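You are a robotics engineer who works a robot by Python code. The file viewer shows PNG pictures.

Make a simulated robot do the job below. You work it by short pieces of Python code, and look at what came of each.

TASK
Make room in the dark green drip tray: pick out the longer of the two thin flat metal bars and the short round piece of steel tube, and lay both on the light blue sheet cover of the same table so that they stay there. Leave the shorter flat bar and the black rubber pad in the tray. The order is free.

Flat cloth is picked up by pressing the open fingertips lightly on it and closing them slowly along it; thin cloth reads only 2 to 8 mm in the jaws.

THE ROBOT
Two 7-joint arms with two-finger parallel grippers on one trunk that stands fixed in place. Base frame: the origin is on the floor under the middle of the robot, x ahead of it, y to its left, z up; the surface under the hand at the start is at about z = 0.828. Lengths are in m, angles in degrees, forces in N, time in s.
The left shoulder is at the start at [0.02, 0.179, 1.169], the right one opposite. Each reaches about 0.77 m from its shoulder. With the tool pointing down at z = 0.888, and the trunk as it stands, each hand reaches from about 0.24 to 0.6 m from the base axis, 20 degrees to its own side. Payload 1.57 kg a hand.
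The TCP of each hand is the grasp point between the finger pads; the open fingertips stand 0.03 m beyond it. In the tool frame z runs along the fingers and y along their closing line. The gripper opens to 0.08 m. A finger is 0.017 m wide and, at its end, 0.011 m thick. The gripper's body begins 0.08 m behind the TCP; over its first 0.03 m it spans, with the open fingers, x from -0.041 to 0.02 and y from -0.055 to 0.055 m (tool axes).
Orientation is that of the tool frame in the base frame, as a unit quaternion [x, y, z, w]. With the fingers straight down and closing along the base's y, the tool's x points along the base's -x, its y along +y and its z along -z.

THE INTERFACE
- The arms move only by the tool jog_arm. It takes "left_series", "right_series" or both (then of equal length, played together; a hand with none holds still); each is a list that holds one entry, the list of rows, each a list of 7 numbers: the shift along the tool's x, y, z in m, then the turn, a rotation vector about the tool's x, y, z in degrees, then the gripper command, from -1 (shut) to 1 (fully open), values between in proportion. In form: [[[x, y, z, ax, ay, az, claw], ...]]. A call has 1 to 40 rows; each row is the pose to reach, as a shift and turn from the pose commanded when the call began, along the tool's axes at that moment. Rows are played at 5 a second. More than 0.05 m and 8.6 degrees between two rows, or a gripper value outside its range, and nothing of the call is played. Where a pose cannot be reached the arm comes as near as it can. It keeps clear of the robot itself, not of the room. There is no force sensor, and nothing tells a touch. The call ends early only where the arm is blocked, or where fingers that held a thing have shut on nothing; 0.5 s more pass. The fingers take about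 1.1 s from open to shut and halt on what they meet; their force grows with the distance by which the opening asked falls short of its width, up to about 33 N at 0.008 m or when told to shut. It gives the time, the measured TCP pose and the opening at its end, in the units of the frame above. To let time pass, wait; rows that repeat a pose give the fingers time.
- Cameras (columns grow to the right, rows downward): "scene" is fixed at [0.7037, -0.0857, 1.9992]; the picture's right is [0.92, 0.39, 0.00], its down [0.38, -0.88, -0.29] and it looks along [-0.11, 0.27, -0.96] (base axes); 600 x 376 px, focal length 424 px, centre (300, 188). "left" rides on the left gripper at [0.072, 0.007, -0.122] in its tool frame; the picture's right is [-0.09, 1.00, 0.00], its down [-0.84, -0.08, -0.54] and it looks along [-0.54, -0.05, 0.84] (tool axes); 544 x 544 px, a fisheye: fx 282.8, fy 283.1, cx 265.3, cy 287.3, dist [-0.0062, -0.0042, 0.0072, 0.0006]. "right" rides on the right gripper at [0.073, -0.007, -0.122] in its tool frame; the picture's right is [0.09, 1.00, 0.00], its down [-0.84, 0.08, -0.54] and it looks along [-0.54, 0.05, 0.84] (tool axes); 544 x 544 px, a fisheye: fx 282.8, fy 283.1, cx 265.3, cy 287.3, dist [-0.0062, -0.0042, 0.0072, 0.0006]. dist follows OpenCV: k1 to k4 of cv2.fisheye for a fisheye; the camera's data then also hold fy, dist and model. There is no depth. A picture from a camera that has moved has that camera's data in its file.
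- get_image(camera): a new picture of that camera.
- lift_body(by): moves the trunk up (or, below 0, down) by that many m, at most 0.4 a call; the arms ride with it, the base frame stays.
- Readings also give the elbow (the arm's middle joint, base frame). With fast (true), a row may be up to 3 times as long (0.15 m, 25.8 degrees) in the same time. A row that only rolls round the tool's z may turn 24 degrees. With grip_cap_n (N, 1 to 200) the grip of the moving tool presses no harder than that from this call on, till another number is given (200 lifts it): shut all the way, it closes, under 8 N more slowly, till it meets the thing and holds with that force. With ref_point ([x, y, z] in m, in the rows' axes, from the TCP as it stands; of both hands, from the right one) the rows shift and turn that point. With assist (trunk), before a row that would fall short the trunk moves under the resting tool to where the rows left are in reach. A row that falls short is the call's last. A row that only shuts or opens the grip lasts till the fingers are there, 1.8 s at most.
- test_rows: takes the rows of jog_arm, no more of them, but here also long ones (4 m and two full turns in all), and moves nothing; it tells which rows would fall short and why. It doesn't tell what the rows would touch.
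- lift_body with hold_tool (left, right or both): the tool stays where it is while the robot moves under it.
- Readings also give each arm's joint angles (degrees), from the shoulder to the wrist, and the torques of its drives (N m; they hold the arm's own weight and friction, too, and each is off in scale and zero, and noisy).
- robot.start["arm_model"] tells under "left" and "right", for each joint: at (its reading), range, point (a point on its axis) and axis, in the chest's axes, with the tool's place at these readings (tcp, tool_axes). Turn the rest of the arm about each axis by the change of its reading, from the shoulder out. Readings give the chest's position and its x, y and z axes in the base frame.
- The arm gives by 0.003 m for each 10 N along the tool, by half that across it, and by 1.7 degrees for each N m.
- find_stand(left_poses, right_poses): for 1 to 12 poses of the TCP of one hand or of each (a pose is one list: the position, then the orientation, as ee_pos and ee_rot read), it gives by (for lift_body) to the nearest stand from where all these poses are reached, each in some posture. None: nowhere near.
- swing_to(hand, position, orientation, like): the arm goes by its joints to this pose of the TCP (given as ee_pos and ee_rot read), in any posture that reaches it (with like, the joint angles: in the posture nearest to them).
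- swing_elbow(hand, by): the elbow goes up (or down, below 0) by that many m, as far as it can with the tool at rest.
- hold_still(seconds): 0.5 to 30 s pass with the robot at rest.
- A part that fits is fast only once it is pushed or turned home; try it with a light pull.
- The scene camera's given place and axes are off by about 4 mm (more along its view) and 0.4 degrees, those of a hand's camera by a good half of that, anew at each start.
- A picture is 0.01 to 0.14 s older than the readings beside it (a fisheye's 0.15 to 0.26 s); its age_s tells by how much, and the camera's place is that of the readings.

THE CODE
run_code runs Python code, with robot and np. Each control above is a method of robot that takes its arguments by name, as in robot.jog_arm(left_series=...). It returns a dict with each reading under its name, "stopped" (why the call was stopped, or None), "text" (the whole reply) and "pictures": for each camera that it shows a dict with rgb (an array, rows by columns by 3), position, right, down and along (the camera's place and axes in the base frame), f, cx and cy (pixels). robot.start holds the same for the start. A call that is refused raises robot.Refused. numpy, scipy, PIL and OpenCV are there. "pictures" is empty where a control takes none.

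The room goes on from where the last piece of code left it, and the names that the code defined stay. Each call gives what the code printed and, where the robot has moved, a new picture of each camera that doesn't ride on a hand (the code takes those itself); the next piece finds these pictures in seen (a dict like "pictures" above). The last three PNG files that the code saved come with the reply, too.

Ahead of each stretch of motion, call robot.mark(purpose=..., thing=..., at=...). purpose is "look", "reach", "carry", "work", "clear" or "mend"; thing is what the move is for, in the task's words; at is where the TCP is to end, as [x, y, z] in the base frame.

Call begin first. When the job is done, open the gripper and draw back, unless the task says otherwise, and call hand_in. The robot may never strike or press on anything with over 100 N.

Request:
begin()

```text
The code runs in /workdir/runs/start0.
clock: 0.0
left_ee_pos: [0.3822, 0.258, 1.2175]
left_ee_rot: [-0.001, 1.0, 0.001, 0.0]
left_opening: 0.0801
left_joint angles: [131.1, 50.2, -98.7, 84.4, 115.0, -115.2, 37.9]
left_joint torques: [9.79, -3.72, 4.36, -1.15, 0.06, -0.15, 0.15]
left_elbow: [0.1796, 0.3839, 1.3017]
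right_ee_pos: [0.3982, -0.0439, 1.1604]
right_ee_rot: [-0.001, 1.0, -0.001, 0.0]
right_opening: 0.0799
right_joint angles: [104.9, 21.4, -70.7, 85.7, -76.7, 115.2, -110.4]
right_joint torques: [11.9, -0.97, 6.63, -2.59, 0.15, -0.09, 0.07]
right_elbow: [0.289, -0.2608, 1.2532]
trunk travel left (down, up): [-0.222, 0.348]
chest position: [0.0004, -0.0002, 1.1678]
chest axes: [[1.0, 0.0004, 0.0], [-0.0004, 1.0, 0.0], [0.0, 0.0, 1.0]]
at 0 s; pictures: scene
```

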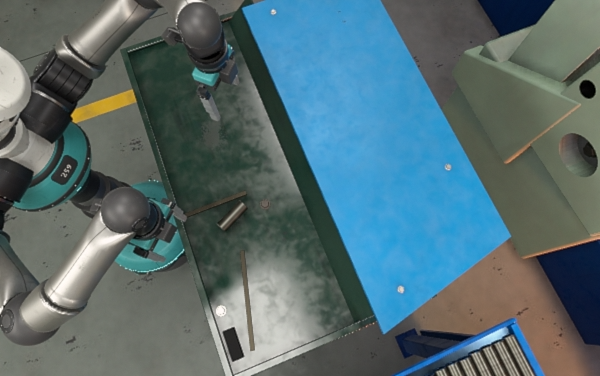

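```python
from PIL import Image
import cv2
print(robot.start.keys())
P={}
for c in ['scene','left','right']:
    r=robot.get_image(camera=c)
    p=r['pictures'][c]; P[c]=p
    print(c,{k:v for k,v in p.items() if k!='rgb'})
im=Image.fromarray(P['scene']['rgb'])
im.crop((150,150,420,376)).resize((1350,1130),Image.BICUBIC).save('s.png')
Image.fromarray(P['left']['rgb']).resize((1088,1088),Image.BICUBIC).save('l.png')
Image.fromarray(P['right']['rgb']).resize((1088,1088),Image.BICUBIC).save('r.png')
print(robot.start['arm_model'])
```

```text
dict_keys(['stopped', 'text', 'clock', 'left_ee_pos', 'left_ee_rot', 'left_opening', 'left_joint angles', 'left_joint torques', 'left_elbow', 'right_ee_pos', 'right_ee_rot', 'right_opening', 'right_joint angles', 'right_joint torques', 'right_elbow', 'trunk travel left (down, up)', 'chest position', 'chest axes', 'pictures', 'arm_model'])
scene {'position': array([ 0.7037, -0.0857,  1.9992]), 'right': array([0.919 , 0.3943, 0.    ]), 'down': array([ 0.3775, -0.8798, -0.2888]), 'along': array([-0.1139,  0.2654, -0.9574]), 'f': 423.8, 'cx': 300.0, 'cy': 188.0, 'age_s': 0.023}
left {'position': array([0.3113, 0.2653, 1.3391]), 'right': array([0.0915, 0.9958, 0.0019]), 'down': array([ 0.8366, -0.078 ,  0.5421]), 'along': array([ 0.54  , -0.0481, -0.8403]), 'f': 282.8, 'cx': 265.3, 'cy': 287.3, 'fy': 283.1, 'dist': array([-0.0062, -0.0042,  0.0072,  0.0006]), 'model': 'fisheye', 'age_s': 0.219}
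right {'position': array([ 0.3269, -0.0524,  1.2825]), 'right': array([-9.400e-02,  9.956e-01, -2.000e-04]), 'down': array([0.8372, 0.0792, 0.541 ]), 'along': array([ 0.5387,  0.0507, -0.841 ]), 'f': 282.8, 'cx': 265.3, 'cy': 287.3, 'fy': 283.1, 'dist': array([-0.0062, -0.0042,  0.0072,  0.0006]), 'model': 'fisheye', 'age_s': 0.216}
{'left': {'at': [131.13, 50.16, -98.66, 84.39, 114.96, -115.17, 37.91], 'range': [[-66.0, 170.0], [-23.0, 147.0], [-147.0, 147.0], [2.0, 144.0], [-164.0, 164.0], [-115.0, 115.0], [-172.0, 172.0]], 'point': [[0.02, 0.1132, 0.0], [0.02, 0.1792, 0.0], [0.0621, 0.2463, 0.0368], [0.1795, 0.3849, 0.1336], [0.2527, 0.3605, 0.181], [0.3834, 0.259, 0.2587], [0.3833, 0.259, 0.2037]], 'axis': [[0.0, -1.0, 0.0], [-0.6578, 0.0, 0.7532], [-0.4825, -0.7679, -0.4214], [0.5632, 0.0965, -0.8207], [-0.7148, 0.5552, -0.4252], [-0.6136, -0.7896, 0.0004], [0.0002, 0.0003, 1.0]], 'slides': [False, False, False, False, False, False, False], 'tcp': [0.3833, 0.259, 0.0487], 'tool_axes': [[-1.0, -0.0011, 0.0002], [-0.0011, 1.0, -0.0003], [-0.0002, -0.0003, -1.0]]}, 'right': {'at': [104.89, 21.42, -70.67, 85.72, -76.7, 115.16, -110.35], 'range': [[-66.0, 170.0], [-23.0, 147.0], [-147.0, 147.0], [2.0, 144.0], [-164.0, 164.0], [-115.0, 115.0], [-172.0, 172.0]], 'point': [[0.02, -0.1132, 0.0], [0.02, -0.1792, 0.0], [0.0986, -0.2111, 0.0209], [0.289, -0.2607, 0.0812], [0.3409, -0.1998, 0.1237], [0.3984, -0.0447, 0.2014], [0.3984, -0.0447, 0.1464]], 'axis': [[0.0, -1.0, 0.0], [0.257, 0.0, -0.9664], [0.8997, -0.3652, 0.2393], [-0.3594, -0.3082, 0.8808], [0.3144, 0.8487, 0.4252], [-0.9377, 0.3473, 0.0], [0.0, 0.0001, -1.0]], 'slides': [False, False, False, False, False, False, False], 'tcp': [0.3984, -0.0447, -0.0086], 'tool_axes': [[-1.0, -0.0006, 0.0], [-0.0006, 1.0, 0.0001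], [0.0, 0.0001, -1.0]]}}
at 0 s; pictures: s.png, l.png, r.png
```

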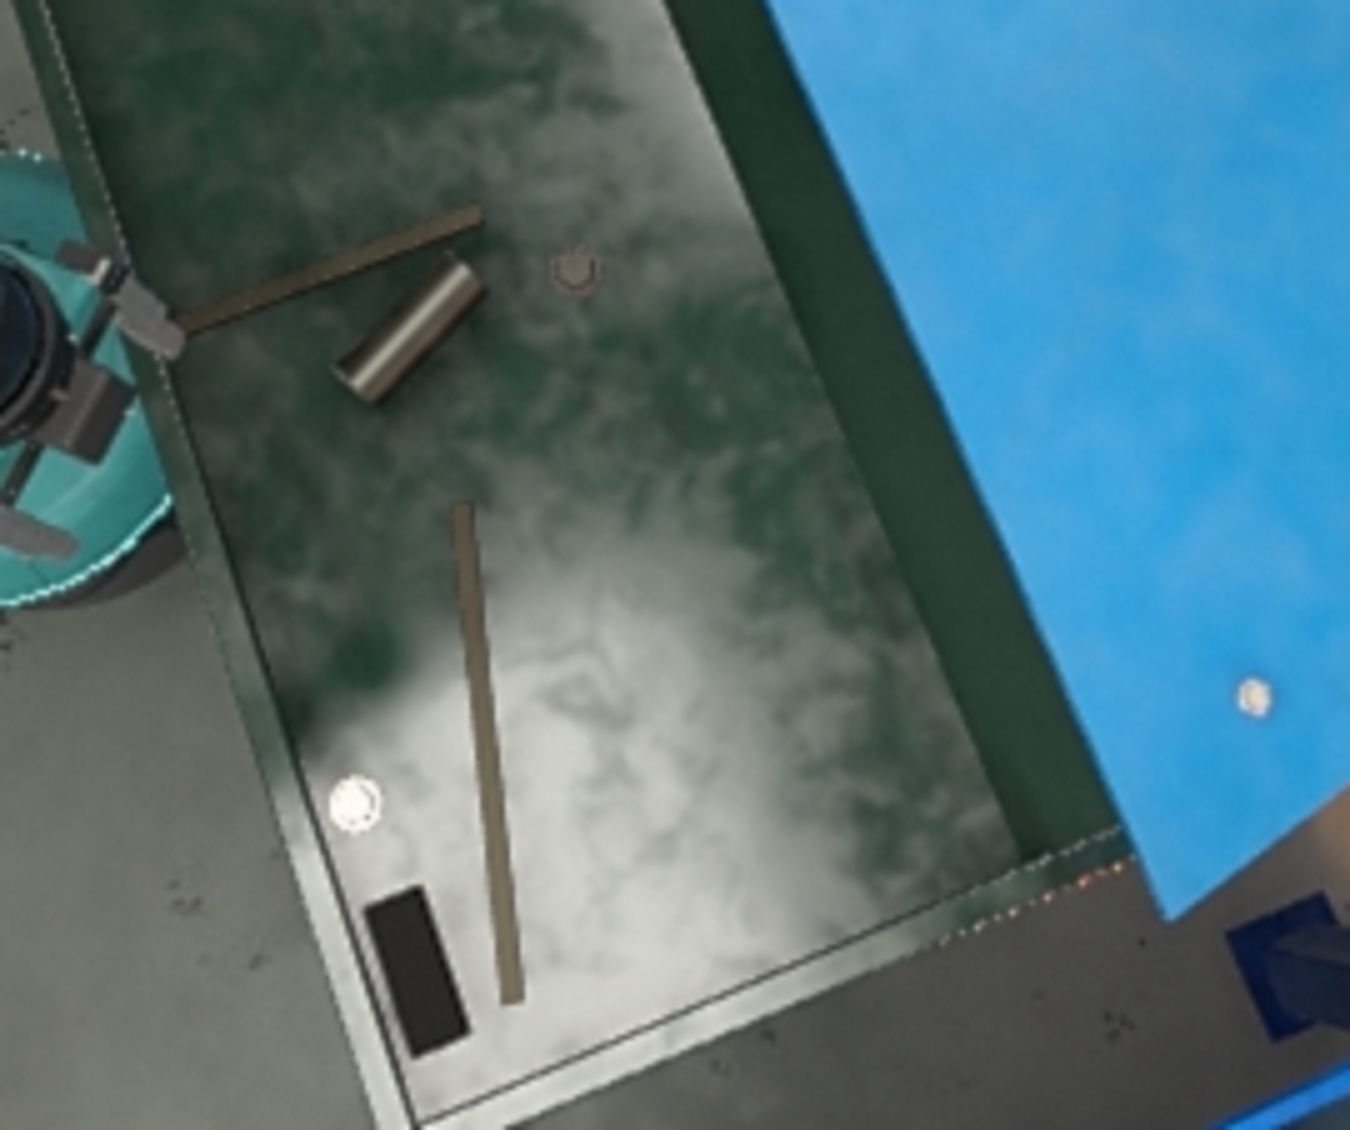

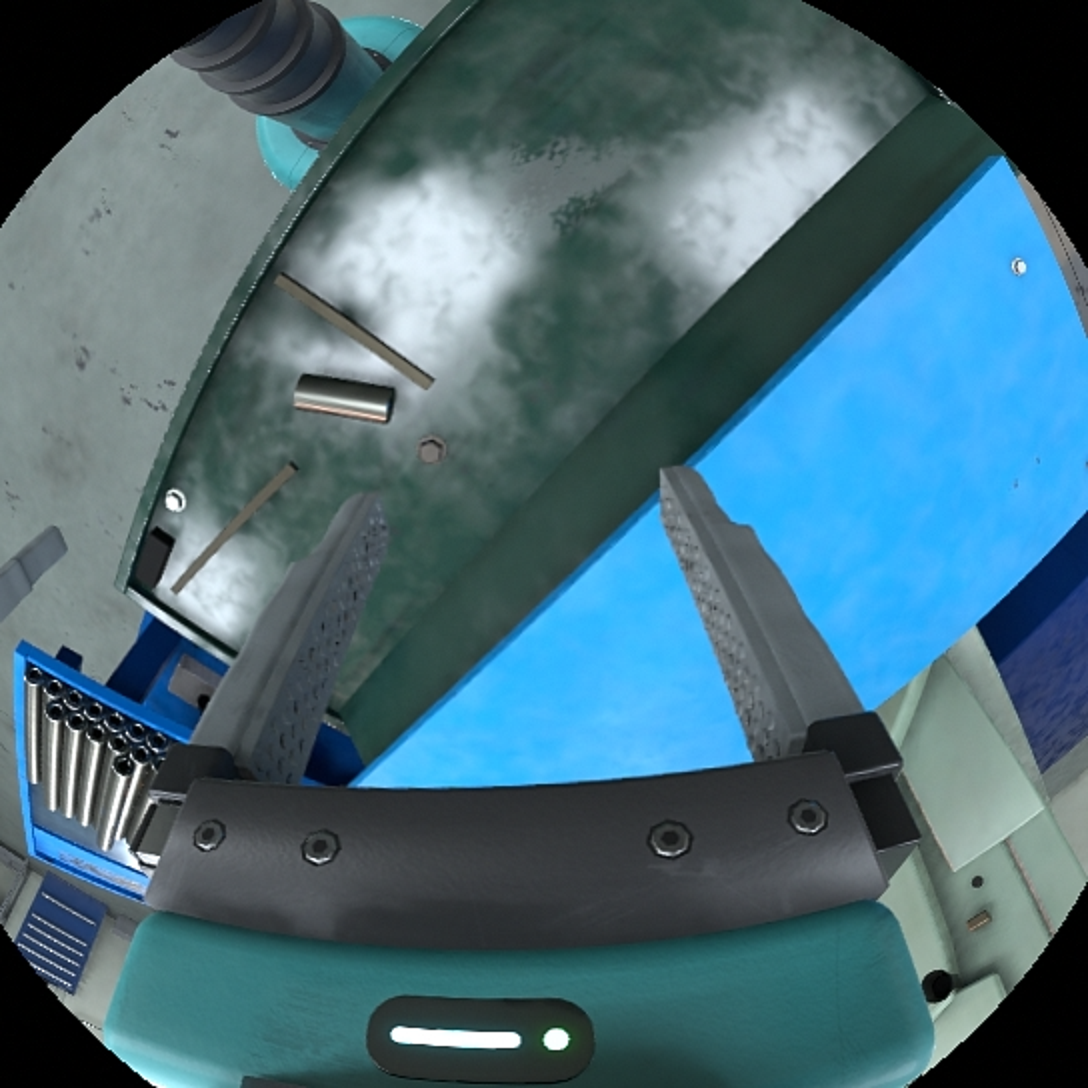

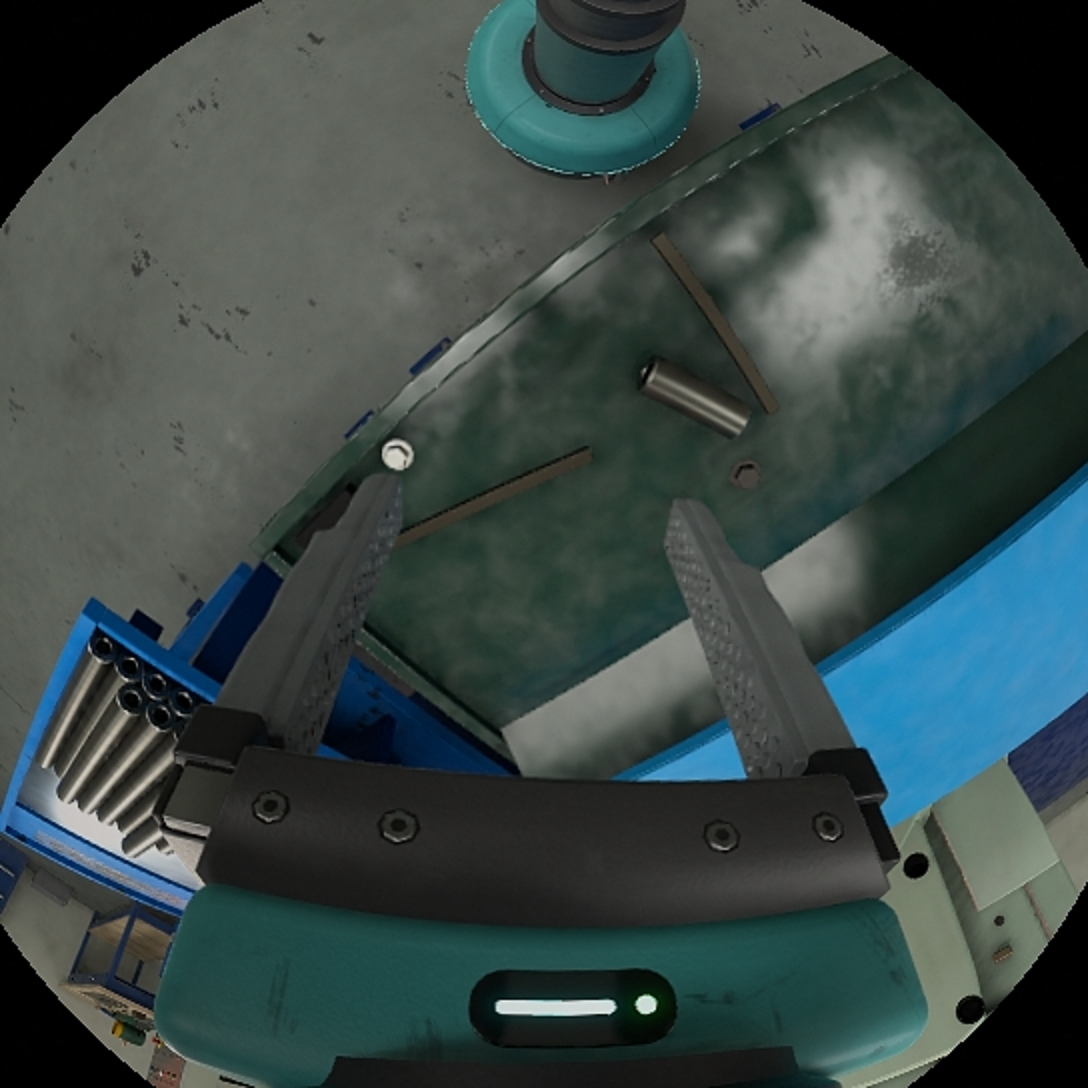

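```python
def ray(p,u,v):
    if p.get('model')=='fisheye':
        x=(u-p['cx'])/p['f']; y=(v-p['cy'])/p['fy']
        td=np.hypot(x,y); th=td; k=p['dist']
        for _ in range(20):
            th=td/(1+k[0]*th**2+k[1]*th**4+k[2]*th**6+k[3]*th**8)
        s=np.sin(th)/max(td,1e-9)
        d=np.array([x*s,y*s,np.cos(th)])
    else:
        d=np.array([(u-p['cx'])/p['f'],(v-p['cy'])/p['f'],1.])
    w=d[0]*np.array(p['right'])+d[1]*np.array(p['down'])+d[2]*np.array(p['along'])
    return np.array(p['position']),w/np.linalg.norm(w)
def proj(p,X):
    d=np.array(X)-p['position']; x,y,z=d@p['right'],d@p['down'],d@p['along']
    if p.get('model')=='fisheye':
        r=np.hypot(x,y); th=np.arctan2(r,z);k=p['dist']
        td=th*(1+k[0]*th**2+k[1]*th**4+k[2]*th**6+k[3]*th**8)
        return np.array([p['cx']+p['f']*td*x/r,p['cy']+p['fy']*td*y/r])
    return np.array([p['cx']+p['f']*x/z,p['cy']+p['f']*y/z])
def onz(p,u,v,z):
    o,d=ray(p,u,v); return o+d*(z-o[2])/d[2]
def tri(obs):
    A=np.zeros((3,3));b=np.zeros(3);R=[]
    for p,u,v in obs:
        o,d=ray(p,u,v);M=np.eye(3)-np.outer(d,d);A+=M;b+=M@o;R.append((o,M))
    X=np.linalg.solve(A,b)
    return X.round(4),[round(float(np.linalg.norm(M@(X-o))),4) for o,M in R]
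def crop(p,box,s,name,grid=10):
    from PIL import ImageDraw
    im=Image.fromarray(p['rgb']).crop(box).resize(((box[2]-box[0])*s,(box[3]-box[1])*s),Image.BICUBIC)
    dr=ImageDraw.Draw(im)
    for u in range((box[0]//grid+1)*grid,box[2],grid):
        X=(u-box[0]+.5)*s; dr.line([(X,0),(X,8)],fill='yellow'); dr.text((X-8,10),str(u),fill='yellow')
        for v in range((box[1]//grid+1)*grid,box[3],grid):
            Y=(v-box[1]+.5)*s; dr.point([(X,Y),(X+1,Y),(X,Y+1),(X+1,Y+1)],fill='yellow')
    for v in range((box[1]//grid+1)*grid,box[3],grid):
        Y=(v-box[1]+.5)*s; dr.line([(0,Y),(8,Y)],fill='yellow'); dr.text((10,Y-5),str(v),fill='yellow')
    im.save(name)
S,L,R=P['scene'],P['left'],P['right']
def s5(x,y): return (S,150+x/5-.5,150+y/5-.5)
def l2(x,y): return (L,x/2-.5,y/2-.5)
def r2(x,y): return (R,x/2-.5,y/2-.5)
print('bolt1',tri([s5(576,270),l2(431,449),r2(745,474)]))
print('bolt2',tri([s5(355,802),l2(175,500),r2(397,454)]))
print('short far',tri([s5(481,215),l2(432,384),r2(773,411)]))
print('short near',tri([l2(278,277),r2(657,236)]))
print('long end A',tri([s5(463,503),l2(295,466),r2(591,455)]))
print('long end B',tri([s5(513,1002),l2(175,591)]))
print('tube c',tri([s5(411,332),l2(344,399),r2(696,397)]))
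print('cover bolt',tri([(S,273.5,12),l2(1019,266)]))
print('cover corner',tri([(S,243,8),l2(1001,156)]))
crop(S,(220,0,600,376),3,'s.png',20)
crop(L,(50,120,250,320),6,'l.png')
crop(R,(180,100,420,300),5,'r.png')
```

```text
bolt1 (array([0.4887, 0.155 , 0.8306]), [0.0021, 0.0035, 0.0015])
bolt2 (array([ 0.5019, -0.1545,  0.8315]), [0.0024, 0.0041, 0.0027])
short far (array([0.4253, 0.1651, 0.8313]), [0.0017, 0.0035, 0.0027])
short near (array([0.2976, 0.0395, 0.839 ]), [0.0032, 0.0032])
long end A (array([0.487 , 0.0112, 0.8333]), [0.0019, 0.0041, 0.003])
long end B (array([ 0.6211, -0.2136,  0.8308]), [0.0027, 0.0027])
tube c (array([0.4223, 0.0855, 0.8497]), [0.0027, 0.0029, 0.0029])
cover bolt (array([0.2926, 0.6727, 0.954 ]), [0.002, 0.002])
cover corner (array([0.1996, 0.656 , 0.9447]), [0.0015, 0.0015])
at 0 s; pictures: s.png, l.png, r.png
```

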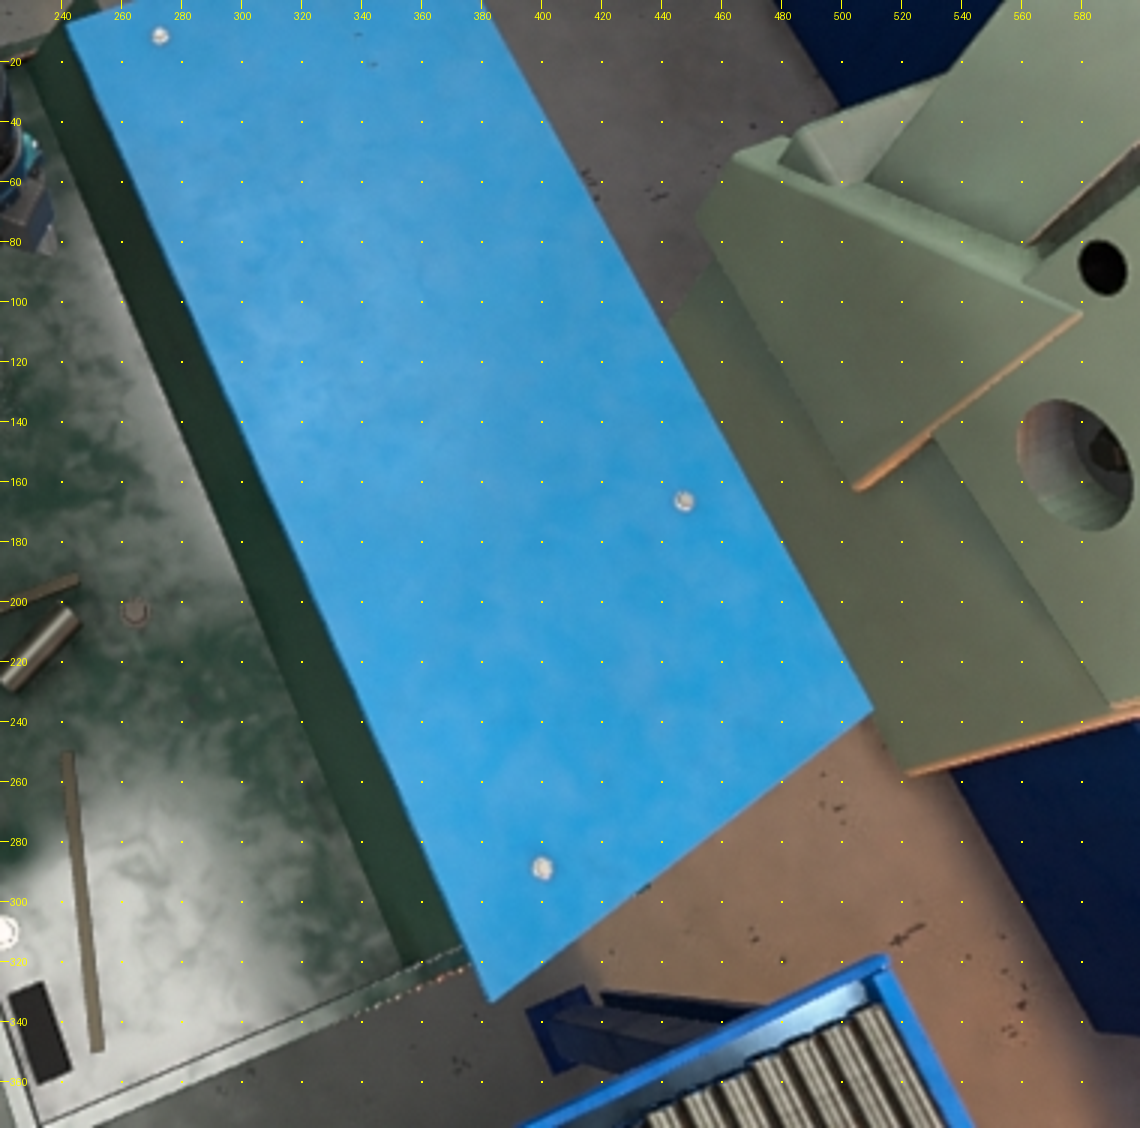

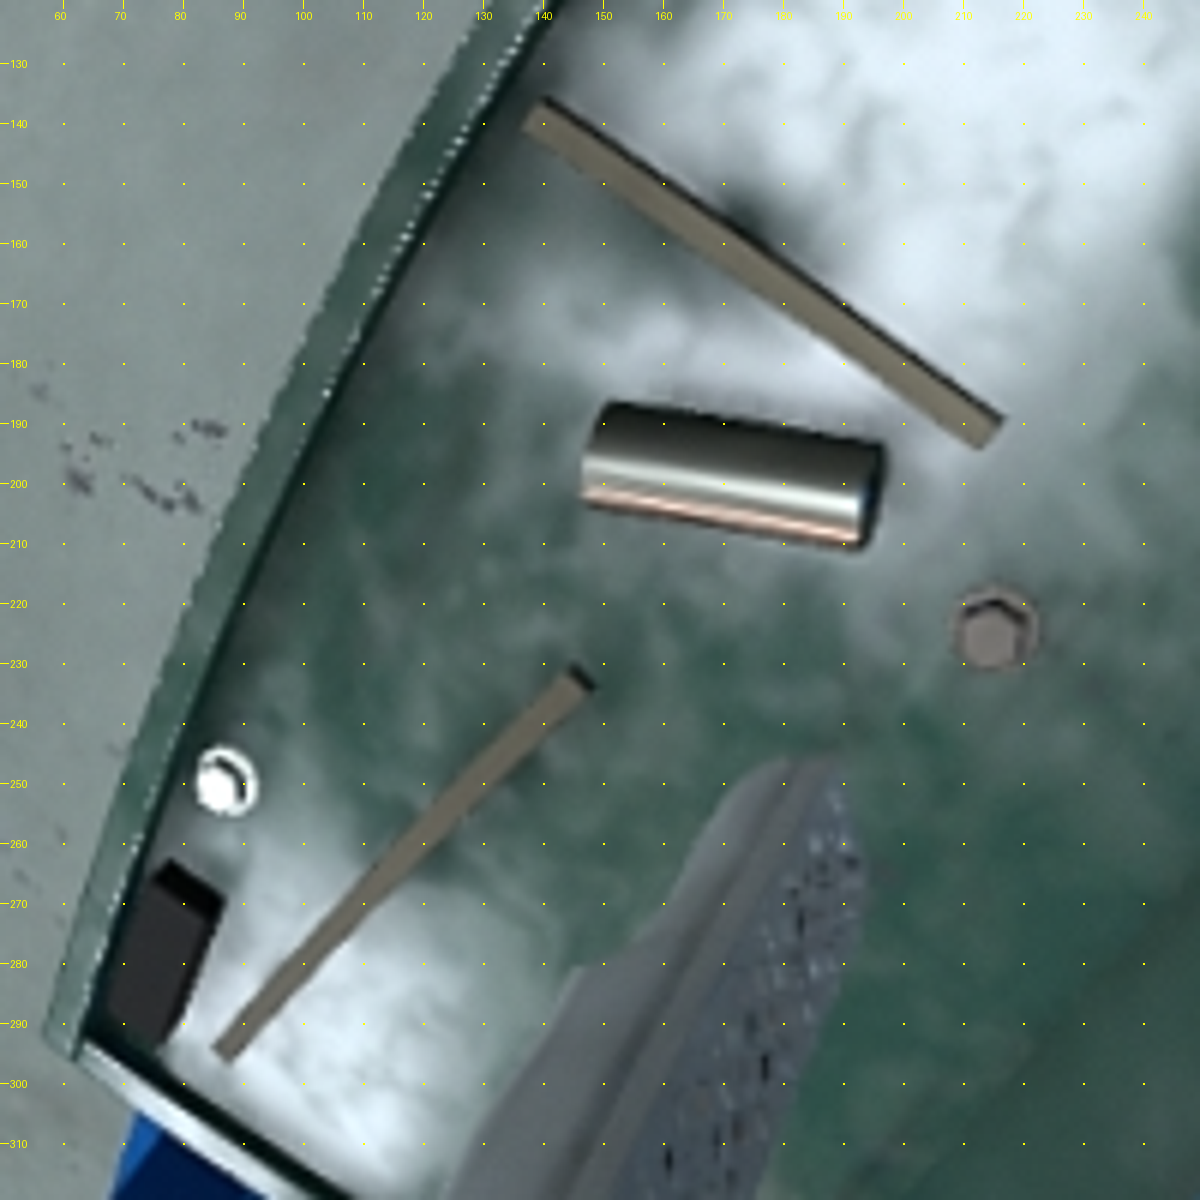

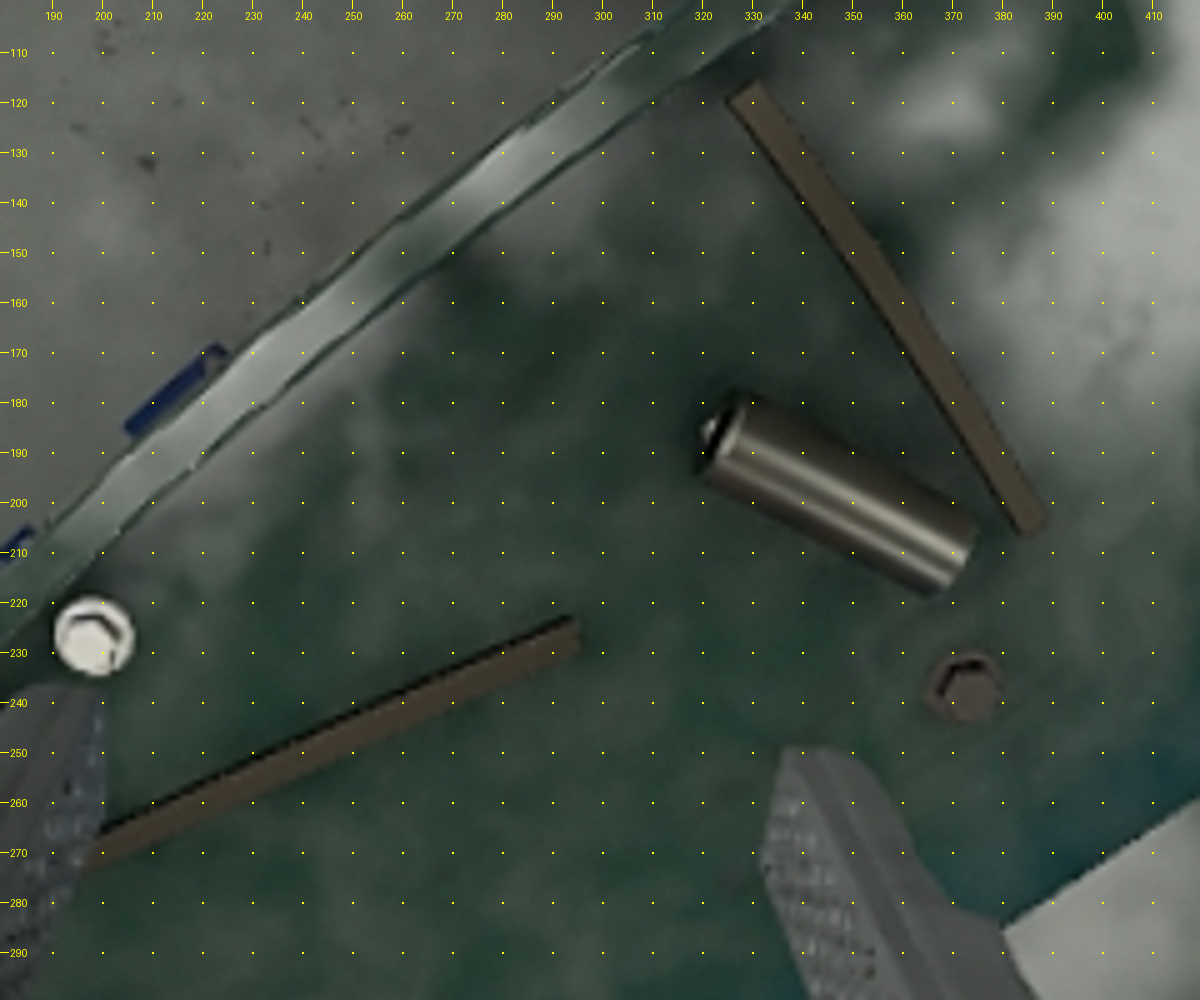

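```python
def bluemask(p):
    a=p['rgb'].astype(float)
    return (a[...,2]-a[...,0]>60)&(a[...,2]>170)&(a[...,1]>125)
m=bluemask(S).astype(np.uint8)
n,lab,st,_=cv2.connectedComponentsWithStats(m)
k=1+np.argmax(st[1:,4]); mm=(lab==k).astype(np.uint8)
cs,_=cv2.findContours(mm,cv2.RETR_EXTERNAL,cv2.CHAIN_APPROX_NONE); c=cs[0][:,0,:].astype(float)
print(cv2.approxPolyDP(cs[0],2,True)[:,0])
from scipy.ndimage import map_coordinates
def edgefit(p,a,b,chan,w=4,n=60):
    a=np.array(a,float);b=np.array(b,float);t=(b-a)/np.linalg.norm(b-a);nn=np.array([-t[1],t[0]])
    pts=[]
    for s in np.linspace(.08,.92,n):
        q=a+(b-a)*s; o=np.linspace(-w,w,81)
        v=map_coordinates(chan,[q[1]+o*nn[1],q[0]+o*nn[0]],order=1,mode='nearest')
        mid=(v[:8].mean()+v[-8:].mean())/2
        i=np.argmin(abs(v-mid)); pts.append(q+o[i]*nn)
    pts=np.array(pts)
    D=np.array([ray(p,*q)[1] for q in pts]); nrm=np.linalg.svd(D)[2][-1]
    return nrm,pts,np.abs(D@nrm).max()*p['f']
ch=S['rgb'][...,2].astype(float)
n_near,p1,e1=edgefit(S,(243,8),(383,333),ch)
n_far,p2,e2=edgefit(S,(382,0),(510,236),ch)
n_end,p3,e3=edgefit(S,(383,333),(510,236),ch)
n_end2,p4,e4=edgefit(S,(243,8),(259,2),ch,w=2.5)
print(e1,e2,e3,e4)
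u=np.cross(n_near,n_far);u/=np.linalg.norm(u);print('long dir',u)
for nn in (n_near,n_far):
    h=np.cross(nn,[0,0,1]);h/=np.linalg.norm(h);print('horiz',h,np.degrees(np.arctan2(h[1],h[0])))
h=np.cross(n_near,[0,0,1]);h/=np.linalg.norm(h)
for nn in (n_end,n_end2):
    v=np.cross(nn,h);v/=np.linalg.norm(v);print('short dir',v,np.degrees(np.arcsin(v[2])))
for z in (.90,.945,.96):
  print(z,[onz(S,*q,z).round(3) for q in [(242,8),(383,333),(510,236),(382,0)]])
print('tray',[onz(S,*q,.828).round(3) for q in [(233,375),(354,321),(283,150)]])
print('tray rim',[onz(S,*q,.86).round(3) for q in [(233,375),(374,315),(160,150),(125,50)]])
```

```text
[[244   7]
 [244  13]
 [384 333]
 [510 236]
 [379   0]
 [265   0]]
0.28919625070672417 0.15618636536277083 0.21698727517594735 0.0884464461926907
long dir [-0.70841354  0.70577684 -0.00541352]
horiz [-0.70902385  0.7051845   0.        ] 135.15554869094572
horiz [ 0.71046358 -0.70373397  0.        ] -44.727354039291775
short dir [ 0.37019559  0.37221111 -0.85112521] -58.33426491909004
short dir [-0.70518367 -0.70902302  0.00153106] 0.08772336201692173
0.9 [array([0.177, 0.685, 0.9  ]), array([ 0.907, -0.042,  0.9  ]), array([1.13 , 0.315, 0.9  ]), array([0.566, 0.885, 0.9  ])]
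0.945 [array([0.199, 0.653, 0.945]), array([ 0.899, -0.044,  0.945]), array([1.113, 0.299, 0.945]), array([0.572, 0.845, 0.945])]
0.96 [array([0.206, 0.643, 0.96 ]), array([ 0.896, -0.045,  0.96 ]), array([1.107, 0.293, 0.96 ]), array([0.574, 0.832, 0.96 ])]
tray [array([ 0.604, -0.286,  0.828]), array([ 0.84 , -0.042,  0.828]), array([0.472, 0.327, 0.828])]
tray rim [array([ 0.606, -0.28 ,  0.86 ]), array([ 0.878, -0.009,  0.86 ]), array([0.152, 0.176, 0.86 ]), array([-0.11 ,  0.428,  0.86 ])]
at 0 s; pictures: none, as the robot has not moved
```

```python
U=np.array([-0.7095,0.7047,0]);V=np.array([0.7047,0.7095,0])
def contour(p,pt):
    a=p['rgb'].astype(float)
    m=((a[...,2]-a[...,0]>60)&(a[...,2]>170)&(a[...,1]>115)).astype(np.uint8)
    n,lab,st,_=cv2.connectedComponentsWithStats(m)
    mm=(lab==lab[pt[1],pt[0]]).astype(np.uint8)
    cs,_=cv2.findContours(mm,cv2.RETR_EXTERNAL,cv2.CHAIN_APPROX_NONE); return cs[0][:,0,:].astype(float)
def hit(p,q,n):
    o,d=ray(p,*q); t=((S['position']-o)@n)/(d@n); return o+t*d
cl=contour(L,(470,230))
for q in cl[::14]:
    a=hit(L,q,n_near);b=hit(L,q,n_far)
    print(q,'near',round(a@U,3),round(a@V,3),round(a[2],3),'far',round(b@U,3),round(b@V,3),round(b[2],3))
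print()
cr=contour(R,(490,330))
for q in cr[::14]:
    a=hit(R,q,n_near);b=hit(R,q,n_far)
    print(q,'near',round(a@U,3),round(a@V,3),round(a[2],3),'far',round(b@U,3),round(b@V,3),round(b[2],3))
crop(L,(320,40,544,380),4,'l.png',20)
crop(R,(220,140,544,440),4,'r.png',20)
```

```text
[500.  78.] near 0.307 0.599 0.961 far -12.296 -6.46 14.926
[489.  90.] near 0.27 0.599 0.962 far -11.208 -6.618 15.22
[476. 104.] near 0.229 0.599 0.962 far -9.859 -6.725 15.416
[463. 117.] near 0.194 0.599 0.96 far -7.819 -6.127 14.292
[449. 131.] near 0.158 0.599 0.958 far -6.109 -5.659 13.412
[437. 144.] near 0.126 0.599 0.96 far -5.362 -5.967 13.987
[424. 157.] near 0.095 0.599 0.958 far -4.138 -5.671 13.431
[412. 169.] near 0.068 0.599 0.957 far -3.158 -5.47 13.052
[399. 181.] near 0.041 0.6 0.953 far -2.058 -4.815 11.824
[386. 194.] near 0.012 0.6 0.953 far -1.257 -4.727 11.657
[374. 207.] near -0.015 0.599 0.956 far -0.57 -5.162 12.468
[360. 220.] near -0.045 0.6 0.953 far 0.248 -4.664 11.536
[348. 231.] near -0.07 0.6 0.949 far 0.836 -4.265 10.788
[356. 245.] near -0.07 0.59 1.016 far -1.467 7.708 -11.603
[365. 259.] near -0.068 0.582 1.068 far -0.484 2.683 -2.206
[378. 267.] near -0.06 0.576 1.104 far -0.268 1.901 -0.744
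[388. 281.] near -0.059 0.571 1.138 far -0.205 1.521 -0.034
[397. 295.] near -0.058 0.567 1.165 far -0.175 1.327 0.331
[404. 309.] near -0.059 0.563 1.186 far -0.164 1.211 0.546
[414. 323.] near -0.058 0.56 1.206 far -0.145 1.121 0.715
[422. 337.] near -0.057 0.557 1.222 far -0.136 1.059 0.831
[431. 351.] near -0.056 0.555 1.237 far -0.125 1.01 0.923
[443. 349.] near -0.049 0.554 1.242 far -0.095 0.995 0.951
[457. 338.] near -0.039 0.554 1.242 far -0.053 0.994 0.953
[470. 327.] near -0.029 0.554 1.242 far -0.013 0.994 0.953
[484. 315.] near -0.018 0.554 1.243 far 0.031 0.993 0.955
[496. 303.] near -0.008 0.554 1.242 far 0.071 0.994 0.952
[509. 290.] near 0.004 0.554 1.242 far 0.116 0.994 0.952
[523. 276.] near 0.016 0.554 1.242 far 0.165 0.993 0.953
[536. 262.] near 0.028 0.554 1.242 far 0.214 0.993 0.953
[543. 248.] near 0.039 0.555 1.239 far 0.259 1.003 0.935
[543. 234.] near 0.047 0.556 1.231 far 0.306 1.027 0.89
[543. 220.] near 0.057 0.557 1.223 far 0.36 1.054 0.838
[543. 206.] near 0.068 0.559 1.214 far 0.424 1.086 0.779
[543. 192.] near 0.08 0.56 1.205 far 0.5 1.122 0.711
[543. 178.] near 0.094 0.562 1.195 far 0.593 1.165 0.63
[541. 164.] near 0.109 0.564 1.182 far 0.714 1.228 0.514
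[536. 150.] near 0.125 0.567 1.164 far 0.889 1.329 0.323
[530. 136.] near 0.145 0.57 1.141 far 1.157 1.488 0.026
[524. 122.] near 0.17 0.575 1.115 far 1.606 1.751 -0.467
[518. 108.] near 0.201 0.58 1.082 far 2.513 2.276 -1.452
[511.  94.] near 0.241 0.587 1.039 far 5.551 4.046 -4.771
[502.  80.] near 0.297 0.597 0.975 far -23.192 -12.829 26.868

[543. 241.] near 0.05 0.599 0.96 far 0.583 1.278 0.419
[530. 252.] near 0.01 0.599 0.959 far 0.479 1.28 0.415
[517. 263.] near -0.027 0.599 0.959 far 0.379 1.28 0.416
[503. 275.] near -0.066 0.599 0.96 far 0.274 1.278 0.421
[489. 285.] near -0.1 0.599 0.958 far 0.184 1.282 0.412
[475. 296.] near -0.135 0.599 0.959 far 0.091 1.28 0.416
[461. 306.] near -0.167 0.599 0.959 far 0.004 1.281 0.415
[447. 315.] near -0.197 0.599 0.958 far -0.077 1.285 0.408
[433. 325.] near -0.229 0.599 0.959 far -0.161 1.282 0.413
[419. 334.] near -0.258 0.599 0.959 far -0.241 1.283 0.413
[415. 345.] near -0.274 0.596 0.977 far -0.282 1.244 0.486
[422. 359.] near -0.274 0.59 1.014 far -0.282 1.171 0.621
[430. 372.] near -0.272 0.585 1.047 far -0.277 1.114 0.729
[439. 384.] near -0.268 0.58 1.076 far -0.267 1.067 0.817
[444. 398.] near -0.27 0.576 1.103 far -0.272 1.027 0.891
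[445. 412.] near -0.277 0.573 1.124 far -0.286 0.997 0.948
[459. 404.] near -0.255 0.573 1.125 far -0.24 0.997 0.948
[473. 395.] near -0.233 0.573 1.124 far -0.193 0.997 0.947
[487. 386.] near -0.21 0.573 1.124 far -0.145 0.997 0.947
[501. 377.] near -0.187 0.573 1.125 far -0.097 0.996 0.949
[515. 367.] near -0.163 0.573 1.125 far -0.046 0.995 0.95
[529. 357.] near -0.139 0.573 1.126 far 0.006 0.994 0.952
[543. 345.] near -0.112 0.573 1.125 far 0.063 0.995 0.95
[543. 331.] near -0.097 0.576 1.107 far 0.104 1.021 0.902
[543. 317.] near -0.08 0.579 1.088 far 0.151 1.048 0.85
[543. 303.] near -0.061 0.582 1.067 far 0.204 1.079 0.792
[543. 289.] near -0.041 0.585 1.046 far 0.267 1.114 0.727
[543. 275.] near -0.018 0.589 1.023 far 0.34 1.154 0.653
[543. 261.] near 0.007 0.593 0.998 far 0.427 1.199 0.567
[543. 247.] near 0.036 0.597 0.972 far 0.532 1.253 0.467
at 0 s; pictures: l.png, r.png
```

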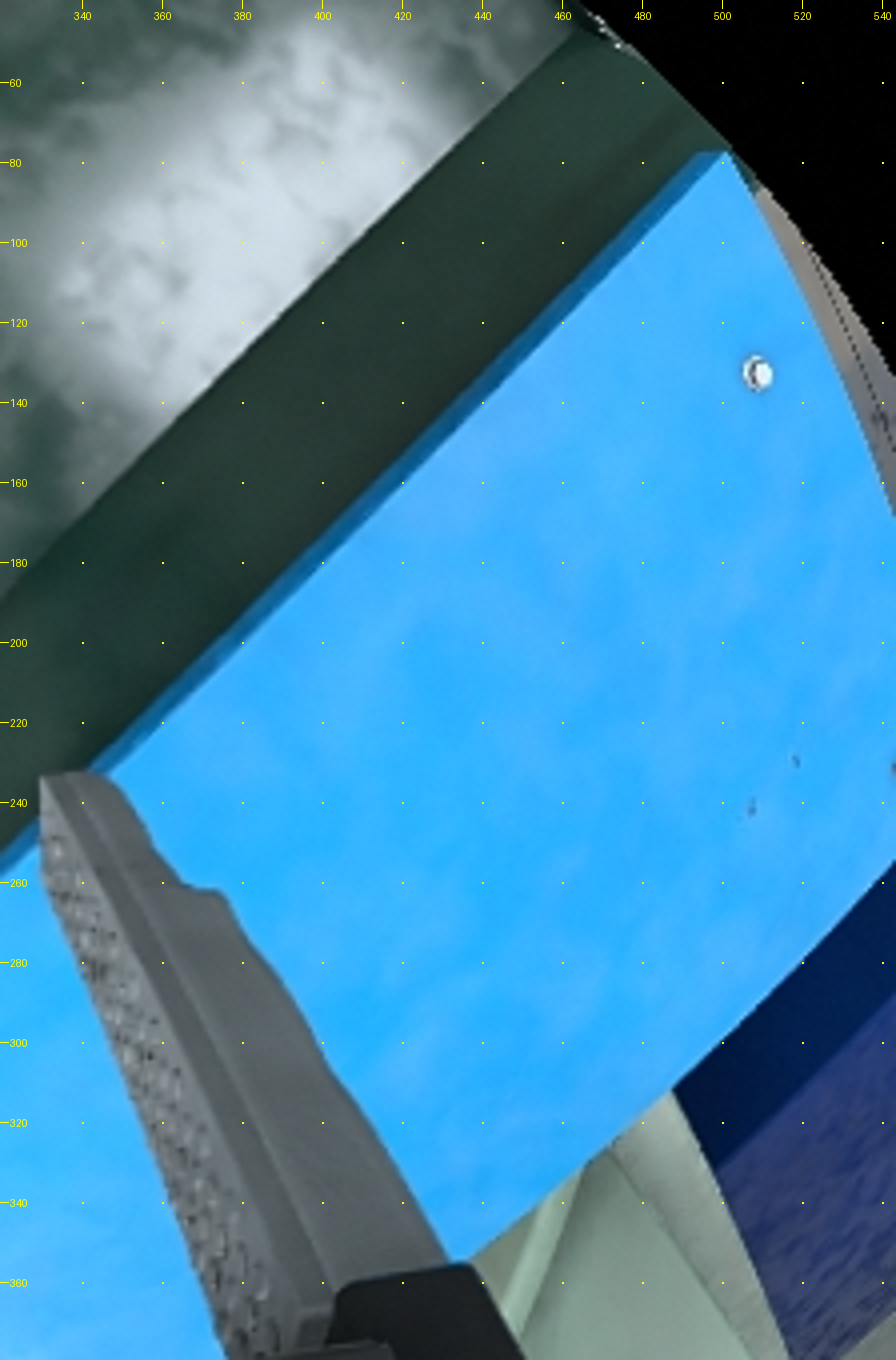

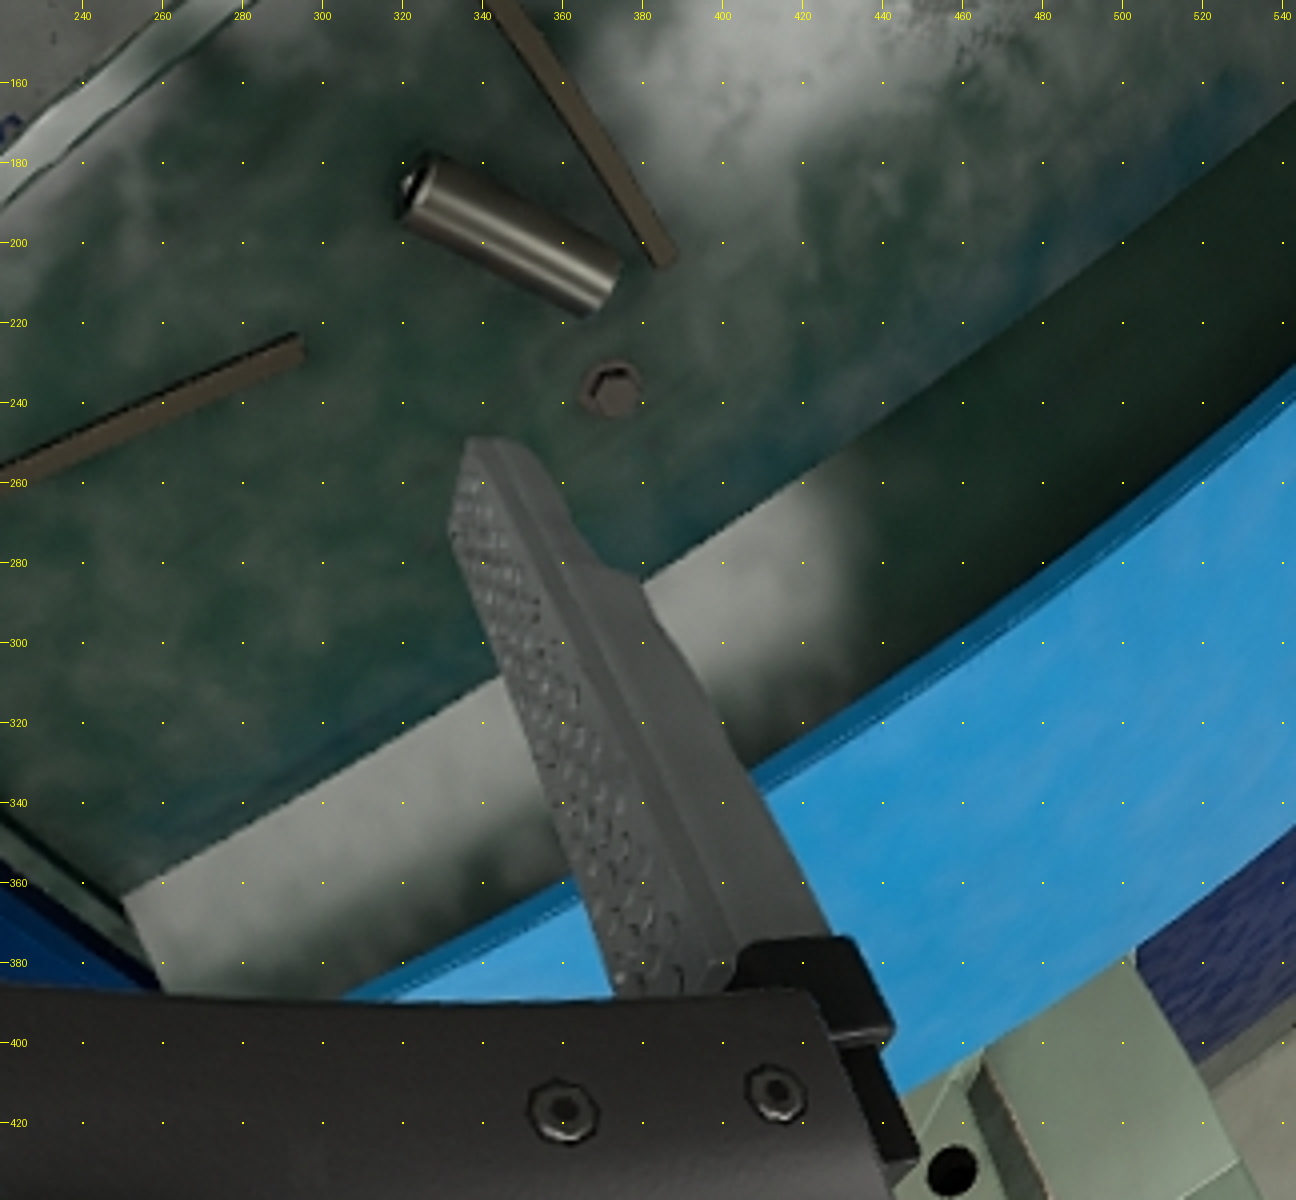

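```python
from scipy.spatial.transform import Rotation as Ro, Slerp
R0=Ro.from_quat([0,1,0,0])
def ori(yaw,tilt=0):  # fingers lean toward the yaw direction
    return Ro.from_euler('z',yaw,degrees=True)*Ro.from_euler('y',-tilt,degrees=True)*R0
cmd={h:(np.array(robot.start[h+'_ee_pos']),Ro.from_quat(robot.start[h+'_ee_rot']),1.0) for h in('left','right')}
def g(w): return w/0.04-1
def torows(start,poses):
    p0,r0=start[0],start[1]
    return [[*map(float,r0.inv().apply(p-p0)),*map(float,(r0.inv()*r).as_rotvec(degrees=True)),float(c)] for p,r,c in poses]
def ease(t): return t*t*(3-2*t)
def bez(C,t):
    C=[np.array(c,float) for c in C]
    while len(C)>1: C=[a*(1-t)+b*t for a,b in zip(C[:-1],C[1:])]
    return C[0]
def path(start,ctrl,r1,c1,n,rs=(0,1),gs=(0,1)):
    p0,r0,c0=start; C=[p0]+list(ctrl)
    T=np.linspace(0,1,400);Q=np.array([bez(C,t) for t in T]);s=np.r_[0,np.cumsum(np.linalg.norm(np.diff(Q,axis=0),axis=1))]
    s=s/s[-1] if s[-1]>1e-9 else T
    sl=Slerp([0,1],Ro.concatenate([r0,r1]));out=[]
    for i in range(1,n+1):
        t=i/n;e=ease(t)
        out.append((bez(C,np.interp(e,s,T)),sl(ease(np.clip((t-rs[0])/(rs[1]-rs[0]),0,1))),c0+(c1-c0)*np.clip((t-gs[0])/(gs[1]-gs[0]),0,1)))
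    return out
def steps(start,poses):
    a=[start]+poses
    return max(np.linalg.norm(x[0]-y[0]) for x,y in zip(a,a[1:])),max(np.degrees((x[1].inv()*y[1]).magnitude()) for x,y in zip(a,a[1:]))
def go(left=None,right=None,**kw):
    a={}
    if left:a['left_series']=[torows(cmd['left'],left)]
    if right:a['right_series']=[torows(cmd['right'],right)]
    r=robot.jog_arm(**a,**kw)
    if left:cmd['left']=left[-1]
    if right:cmd['right']=right[-1]
    print(r['text'])
    for h in('left','right'):
        print(h,'err',(np.array(r[h+'_ee_pos'])-cmd[h][0]).round(4),(Ro.from_quat(r[h+'_ee_rot'])*cmd[h][1].inv()).as_rotvec(degrees=True).round(2))
    return r
def test(left=None,right=None):
    a={}
    if left:a['left_series']=[torows(cmd['left'],left)]
    if right:a['right_series']=[torows(cmd['right'],right)]
    print(robot.test_rows(**a)['text'])
for nm,obs in [('S',[s5(463,503),s5(513,1002)]),('L',[(L,145.5,233.3),(L,86.3,295.5)]),('R',[(R,295,226.5),(R,199,269.7)])]:
    a,b=[onz(*o,.833) for o in obs];print(nm,a.round(4),b.round(4),((a+b)/2).round(4),np.linalg.norm(a-b),np.degrees(np.arctan2(*(b-a)[1::-1])))
barc=np.array([0.554,-0.101,0.831])
Z=np.array([0,0,1.])
for tilt in (16,20,24):
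    rg=ori(-59.3,tilt); pg=barc-rg.apply([0,0,.027])
    rp=ori(-30,tilt); pp=U*-.08+V*.69+Z*.958-rp.apply([0,0,.027])
    rt=(np.array([0.30,-0.33,1.15]),cmd['right'][1],1)
    print(tilt,pg,pp)
    l=[(pg+Z*.06,rg,0),(pg,rg,0),(pg+[-.04,.04,.16],rg,0),(pp+Z*.06,rp,0),(pp,rp,0)]
    test(l,[rt]*5)
```

```text
S [0.4889 0.0107 0.833 ] [ 0.6234 -0.2116  0.833 ] [ 0.5561 -0.1005  0.833 ] 0.2597740620558331 -58.82780296451212
L [0.4843 0.0062 0.833 ] [ 0.6191 -0.2167  0.833 ] [ 0.5517 -0.1052  0.833 ] 0.26048193219591936 -58.825903382348194
R [0.4886 0.0132 0.833 ] [ 0.5878 -0.1513  0.833 ] [ 0.5382 -0.069   0.833 ] 0.19204292715137258 -58.904279906563445
16 [ 0.55020043 -0.0946008   0.85695407] [0.53655786 0.4369001  0.98395407]
every row is in reach
20 [ 0.54928537 -0.09305966  0.8563717 ] [0.53500565 0.43779627 0.9833717 ]
every row is in reach
24 [ 0.54839327 -0.0915572   0.85566573] [0.5334924  0.43866994 0.98266573]
every row is in reach
at 0 s; pictures: scene
```

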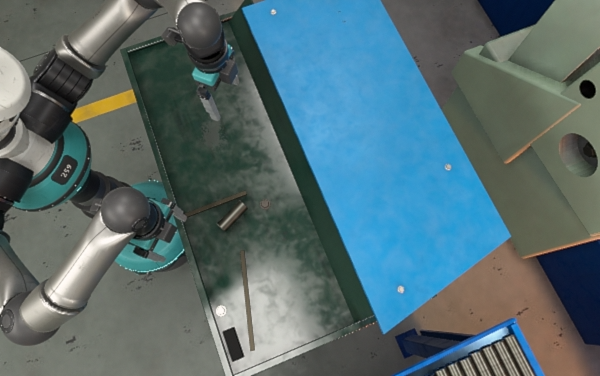

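```python
for tilt in (0,8,12):
    rg=ori(-58.9,tilt); pg=barc-rg.apply([0,0,.027])
    rp=ori(-30,tilt); pp=U*-.06+V*.69+Z*.958-rp.apply([0,0,.027])
    print(tilt,pg,pp)
    l=[(pg+Z*.06,rg,0),(pg,rg,0),(pg+[-.04,.04,.16],rg,0),(pp+Z*.06,rp,0),(pp,rp,0)]
    test(l,[rt]*5)
TILT=17
rg=ori(-58.9,TILT); pg=barc-rg.apply([0,0,.03]); pre=pg-rg.apply([0,0,.06])
print(pre)
l=path(cmd['left'],[np.array([.46,.06,1.12]),pre-rg.apply([0,0,.12]),pre],rg,g(.04),17,rs=(0,.9),gs=(.3,.8))
rr=path(cmd['right'],[np.array([0.33,-0.30,1.16])],cmd['right'][1],1,10);rr+=[rr[-1]]*7
print(steps(cmd['left'],l),steps(cmd['right'],rr))
test(l,rr)
```

```text
0 [ 0.554 -0.101  0.858] [0.528813 0.447273 0.985   ]
left hand would fall short: row 1, 2, 3, 4, 5 (row 1: the arm is stretched; short by 0.066 m and 8.0 degrees; no clear posture reaches the last pose from here; it does with the tool turned by [26.0, -15.0, 0.0] degrees about the base axes; with assist the robot looks for a place from which the rows are in reach)
8 [ 0.55205904 -0.09778243  0.85773724] [0.52555876 0.44915184 0.98473724]
left hand would fall short: row 1, 2, 4 (row 1: joint 2 at its end (1 is at the shoulder); short by 0.022 m and 3.0 degrees; another posture of the arm reaches the last pose; with assist the robot looks for a place from which the rows are in reach)
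12 [ 0.55110038 -0.09619325  0.85740999] [0.52395147 0.45007981 0.98440999]
left hand would fall short: row 2 (row 2: the arm is stretched; short by 0.04 m and 0.0 degrees; another posture of the arm reaches the last pose; with assist the robot looks for a place from which the rows are in reach)
[ 0.54040822 -0.07846866  0.91706743]
(np.float64(0.04331359532448417), np.float64(5.990946008440016)) (np.float64(0.03922380034417906), np.float64(0.0))
every row is in reach
at 0 s; pictures: scene
```

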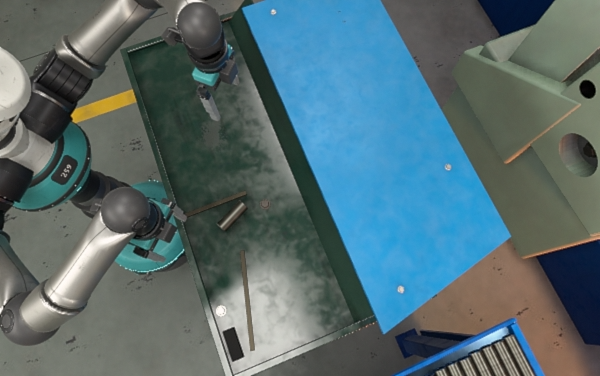

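```python
TILT=19
rg=ori(-58.9,TILT); pg=barc-rg.apply([0,0,.03]); pre=pg-rg.apply([0,0,.05])
l=path(cmd['left'],[np.array([.46,.06,1.12]),pre-rg.apply([0,0,.12]),pre],rg,g(.04),17,rs=(0,.9),gs=(.3,.8))
ext=[(pg,rg,0),(pg-Z*.006,rg,0)]
t=robot.test_rows(left_series=[torows(cmd['left'],l+ext)],right_series=[torows(cmd['right'],rr+rr[-2:])])['text'];print(t)
if 'every row is in reach' in t:
    robot.mark(purpose='reach',thing='the longer thin flat metal bar',at=[float(x) for x in pg])
    r=go(l,rr)
    r=robot.get_image(camera='left');L1=r['pictures']['left'];rd1=r
    crop(L1,(0,0,544,544),2,'l.png',40)
```

```text
every row is in reach
clock: 3.9
left_ee_pos: [0.5409, -0.0785, 0.9066]
left_ee_rot: [0.486, 0.858, -0.082, 0.143]
left_opening: 0.0393
left_joint angles: [89.4, 2.1, -104.1, 51.9, 102.2, -59.8, -11.3]
left_joint torques: [16.21, 0.53, 4.05, -0.22, -0.04, 0.18, 0.18]
left_elbow: [0.3115, 0.1596, 1.1529]
right_ee_pos: [0.3289, -0.3003, 1.1598]
right_ee_rot: [-0.001, 1.0, -0.001, 0.0]
right_opening: 0.0799
right_joint angles: [127.4, 67.4, -95.0, 103.8, -67.7, 114.8, -139.3]
right_joint torques: [7.19, -5.82, 6.35, -3.12, 0.1, -0.05, 0.11]
right_elbow: [0.1314, -0.4374, 1.2476]
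left joints allow a turn about the tool's z of: [160.0, -190.0]
right joints allow a turn about the tool's z of: [320.0, -30.0]
trunk travel left (down, up): [-0.222, 0.348]
chest position: [-0.0004, -0.0002, 1.165]
chest axes: [[1.0, 0.0, 0.0], [0.0, 1.0, 0.0], [0.0, 0.0, 1.0]]
left err [ 0.0004  0.0002 -0.    ] [-0.03  0.09 -0.17]
right err [-0.0011 -0.0003 -0.0002] [0. 0. 0.]
at 4 s; pictures: scene, l.png
```

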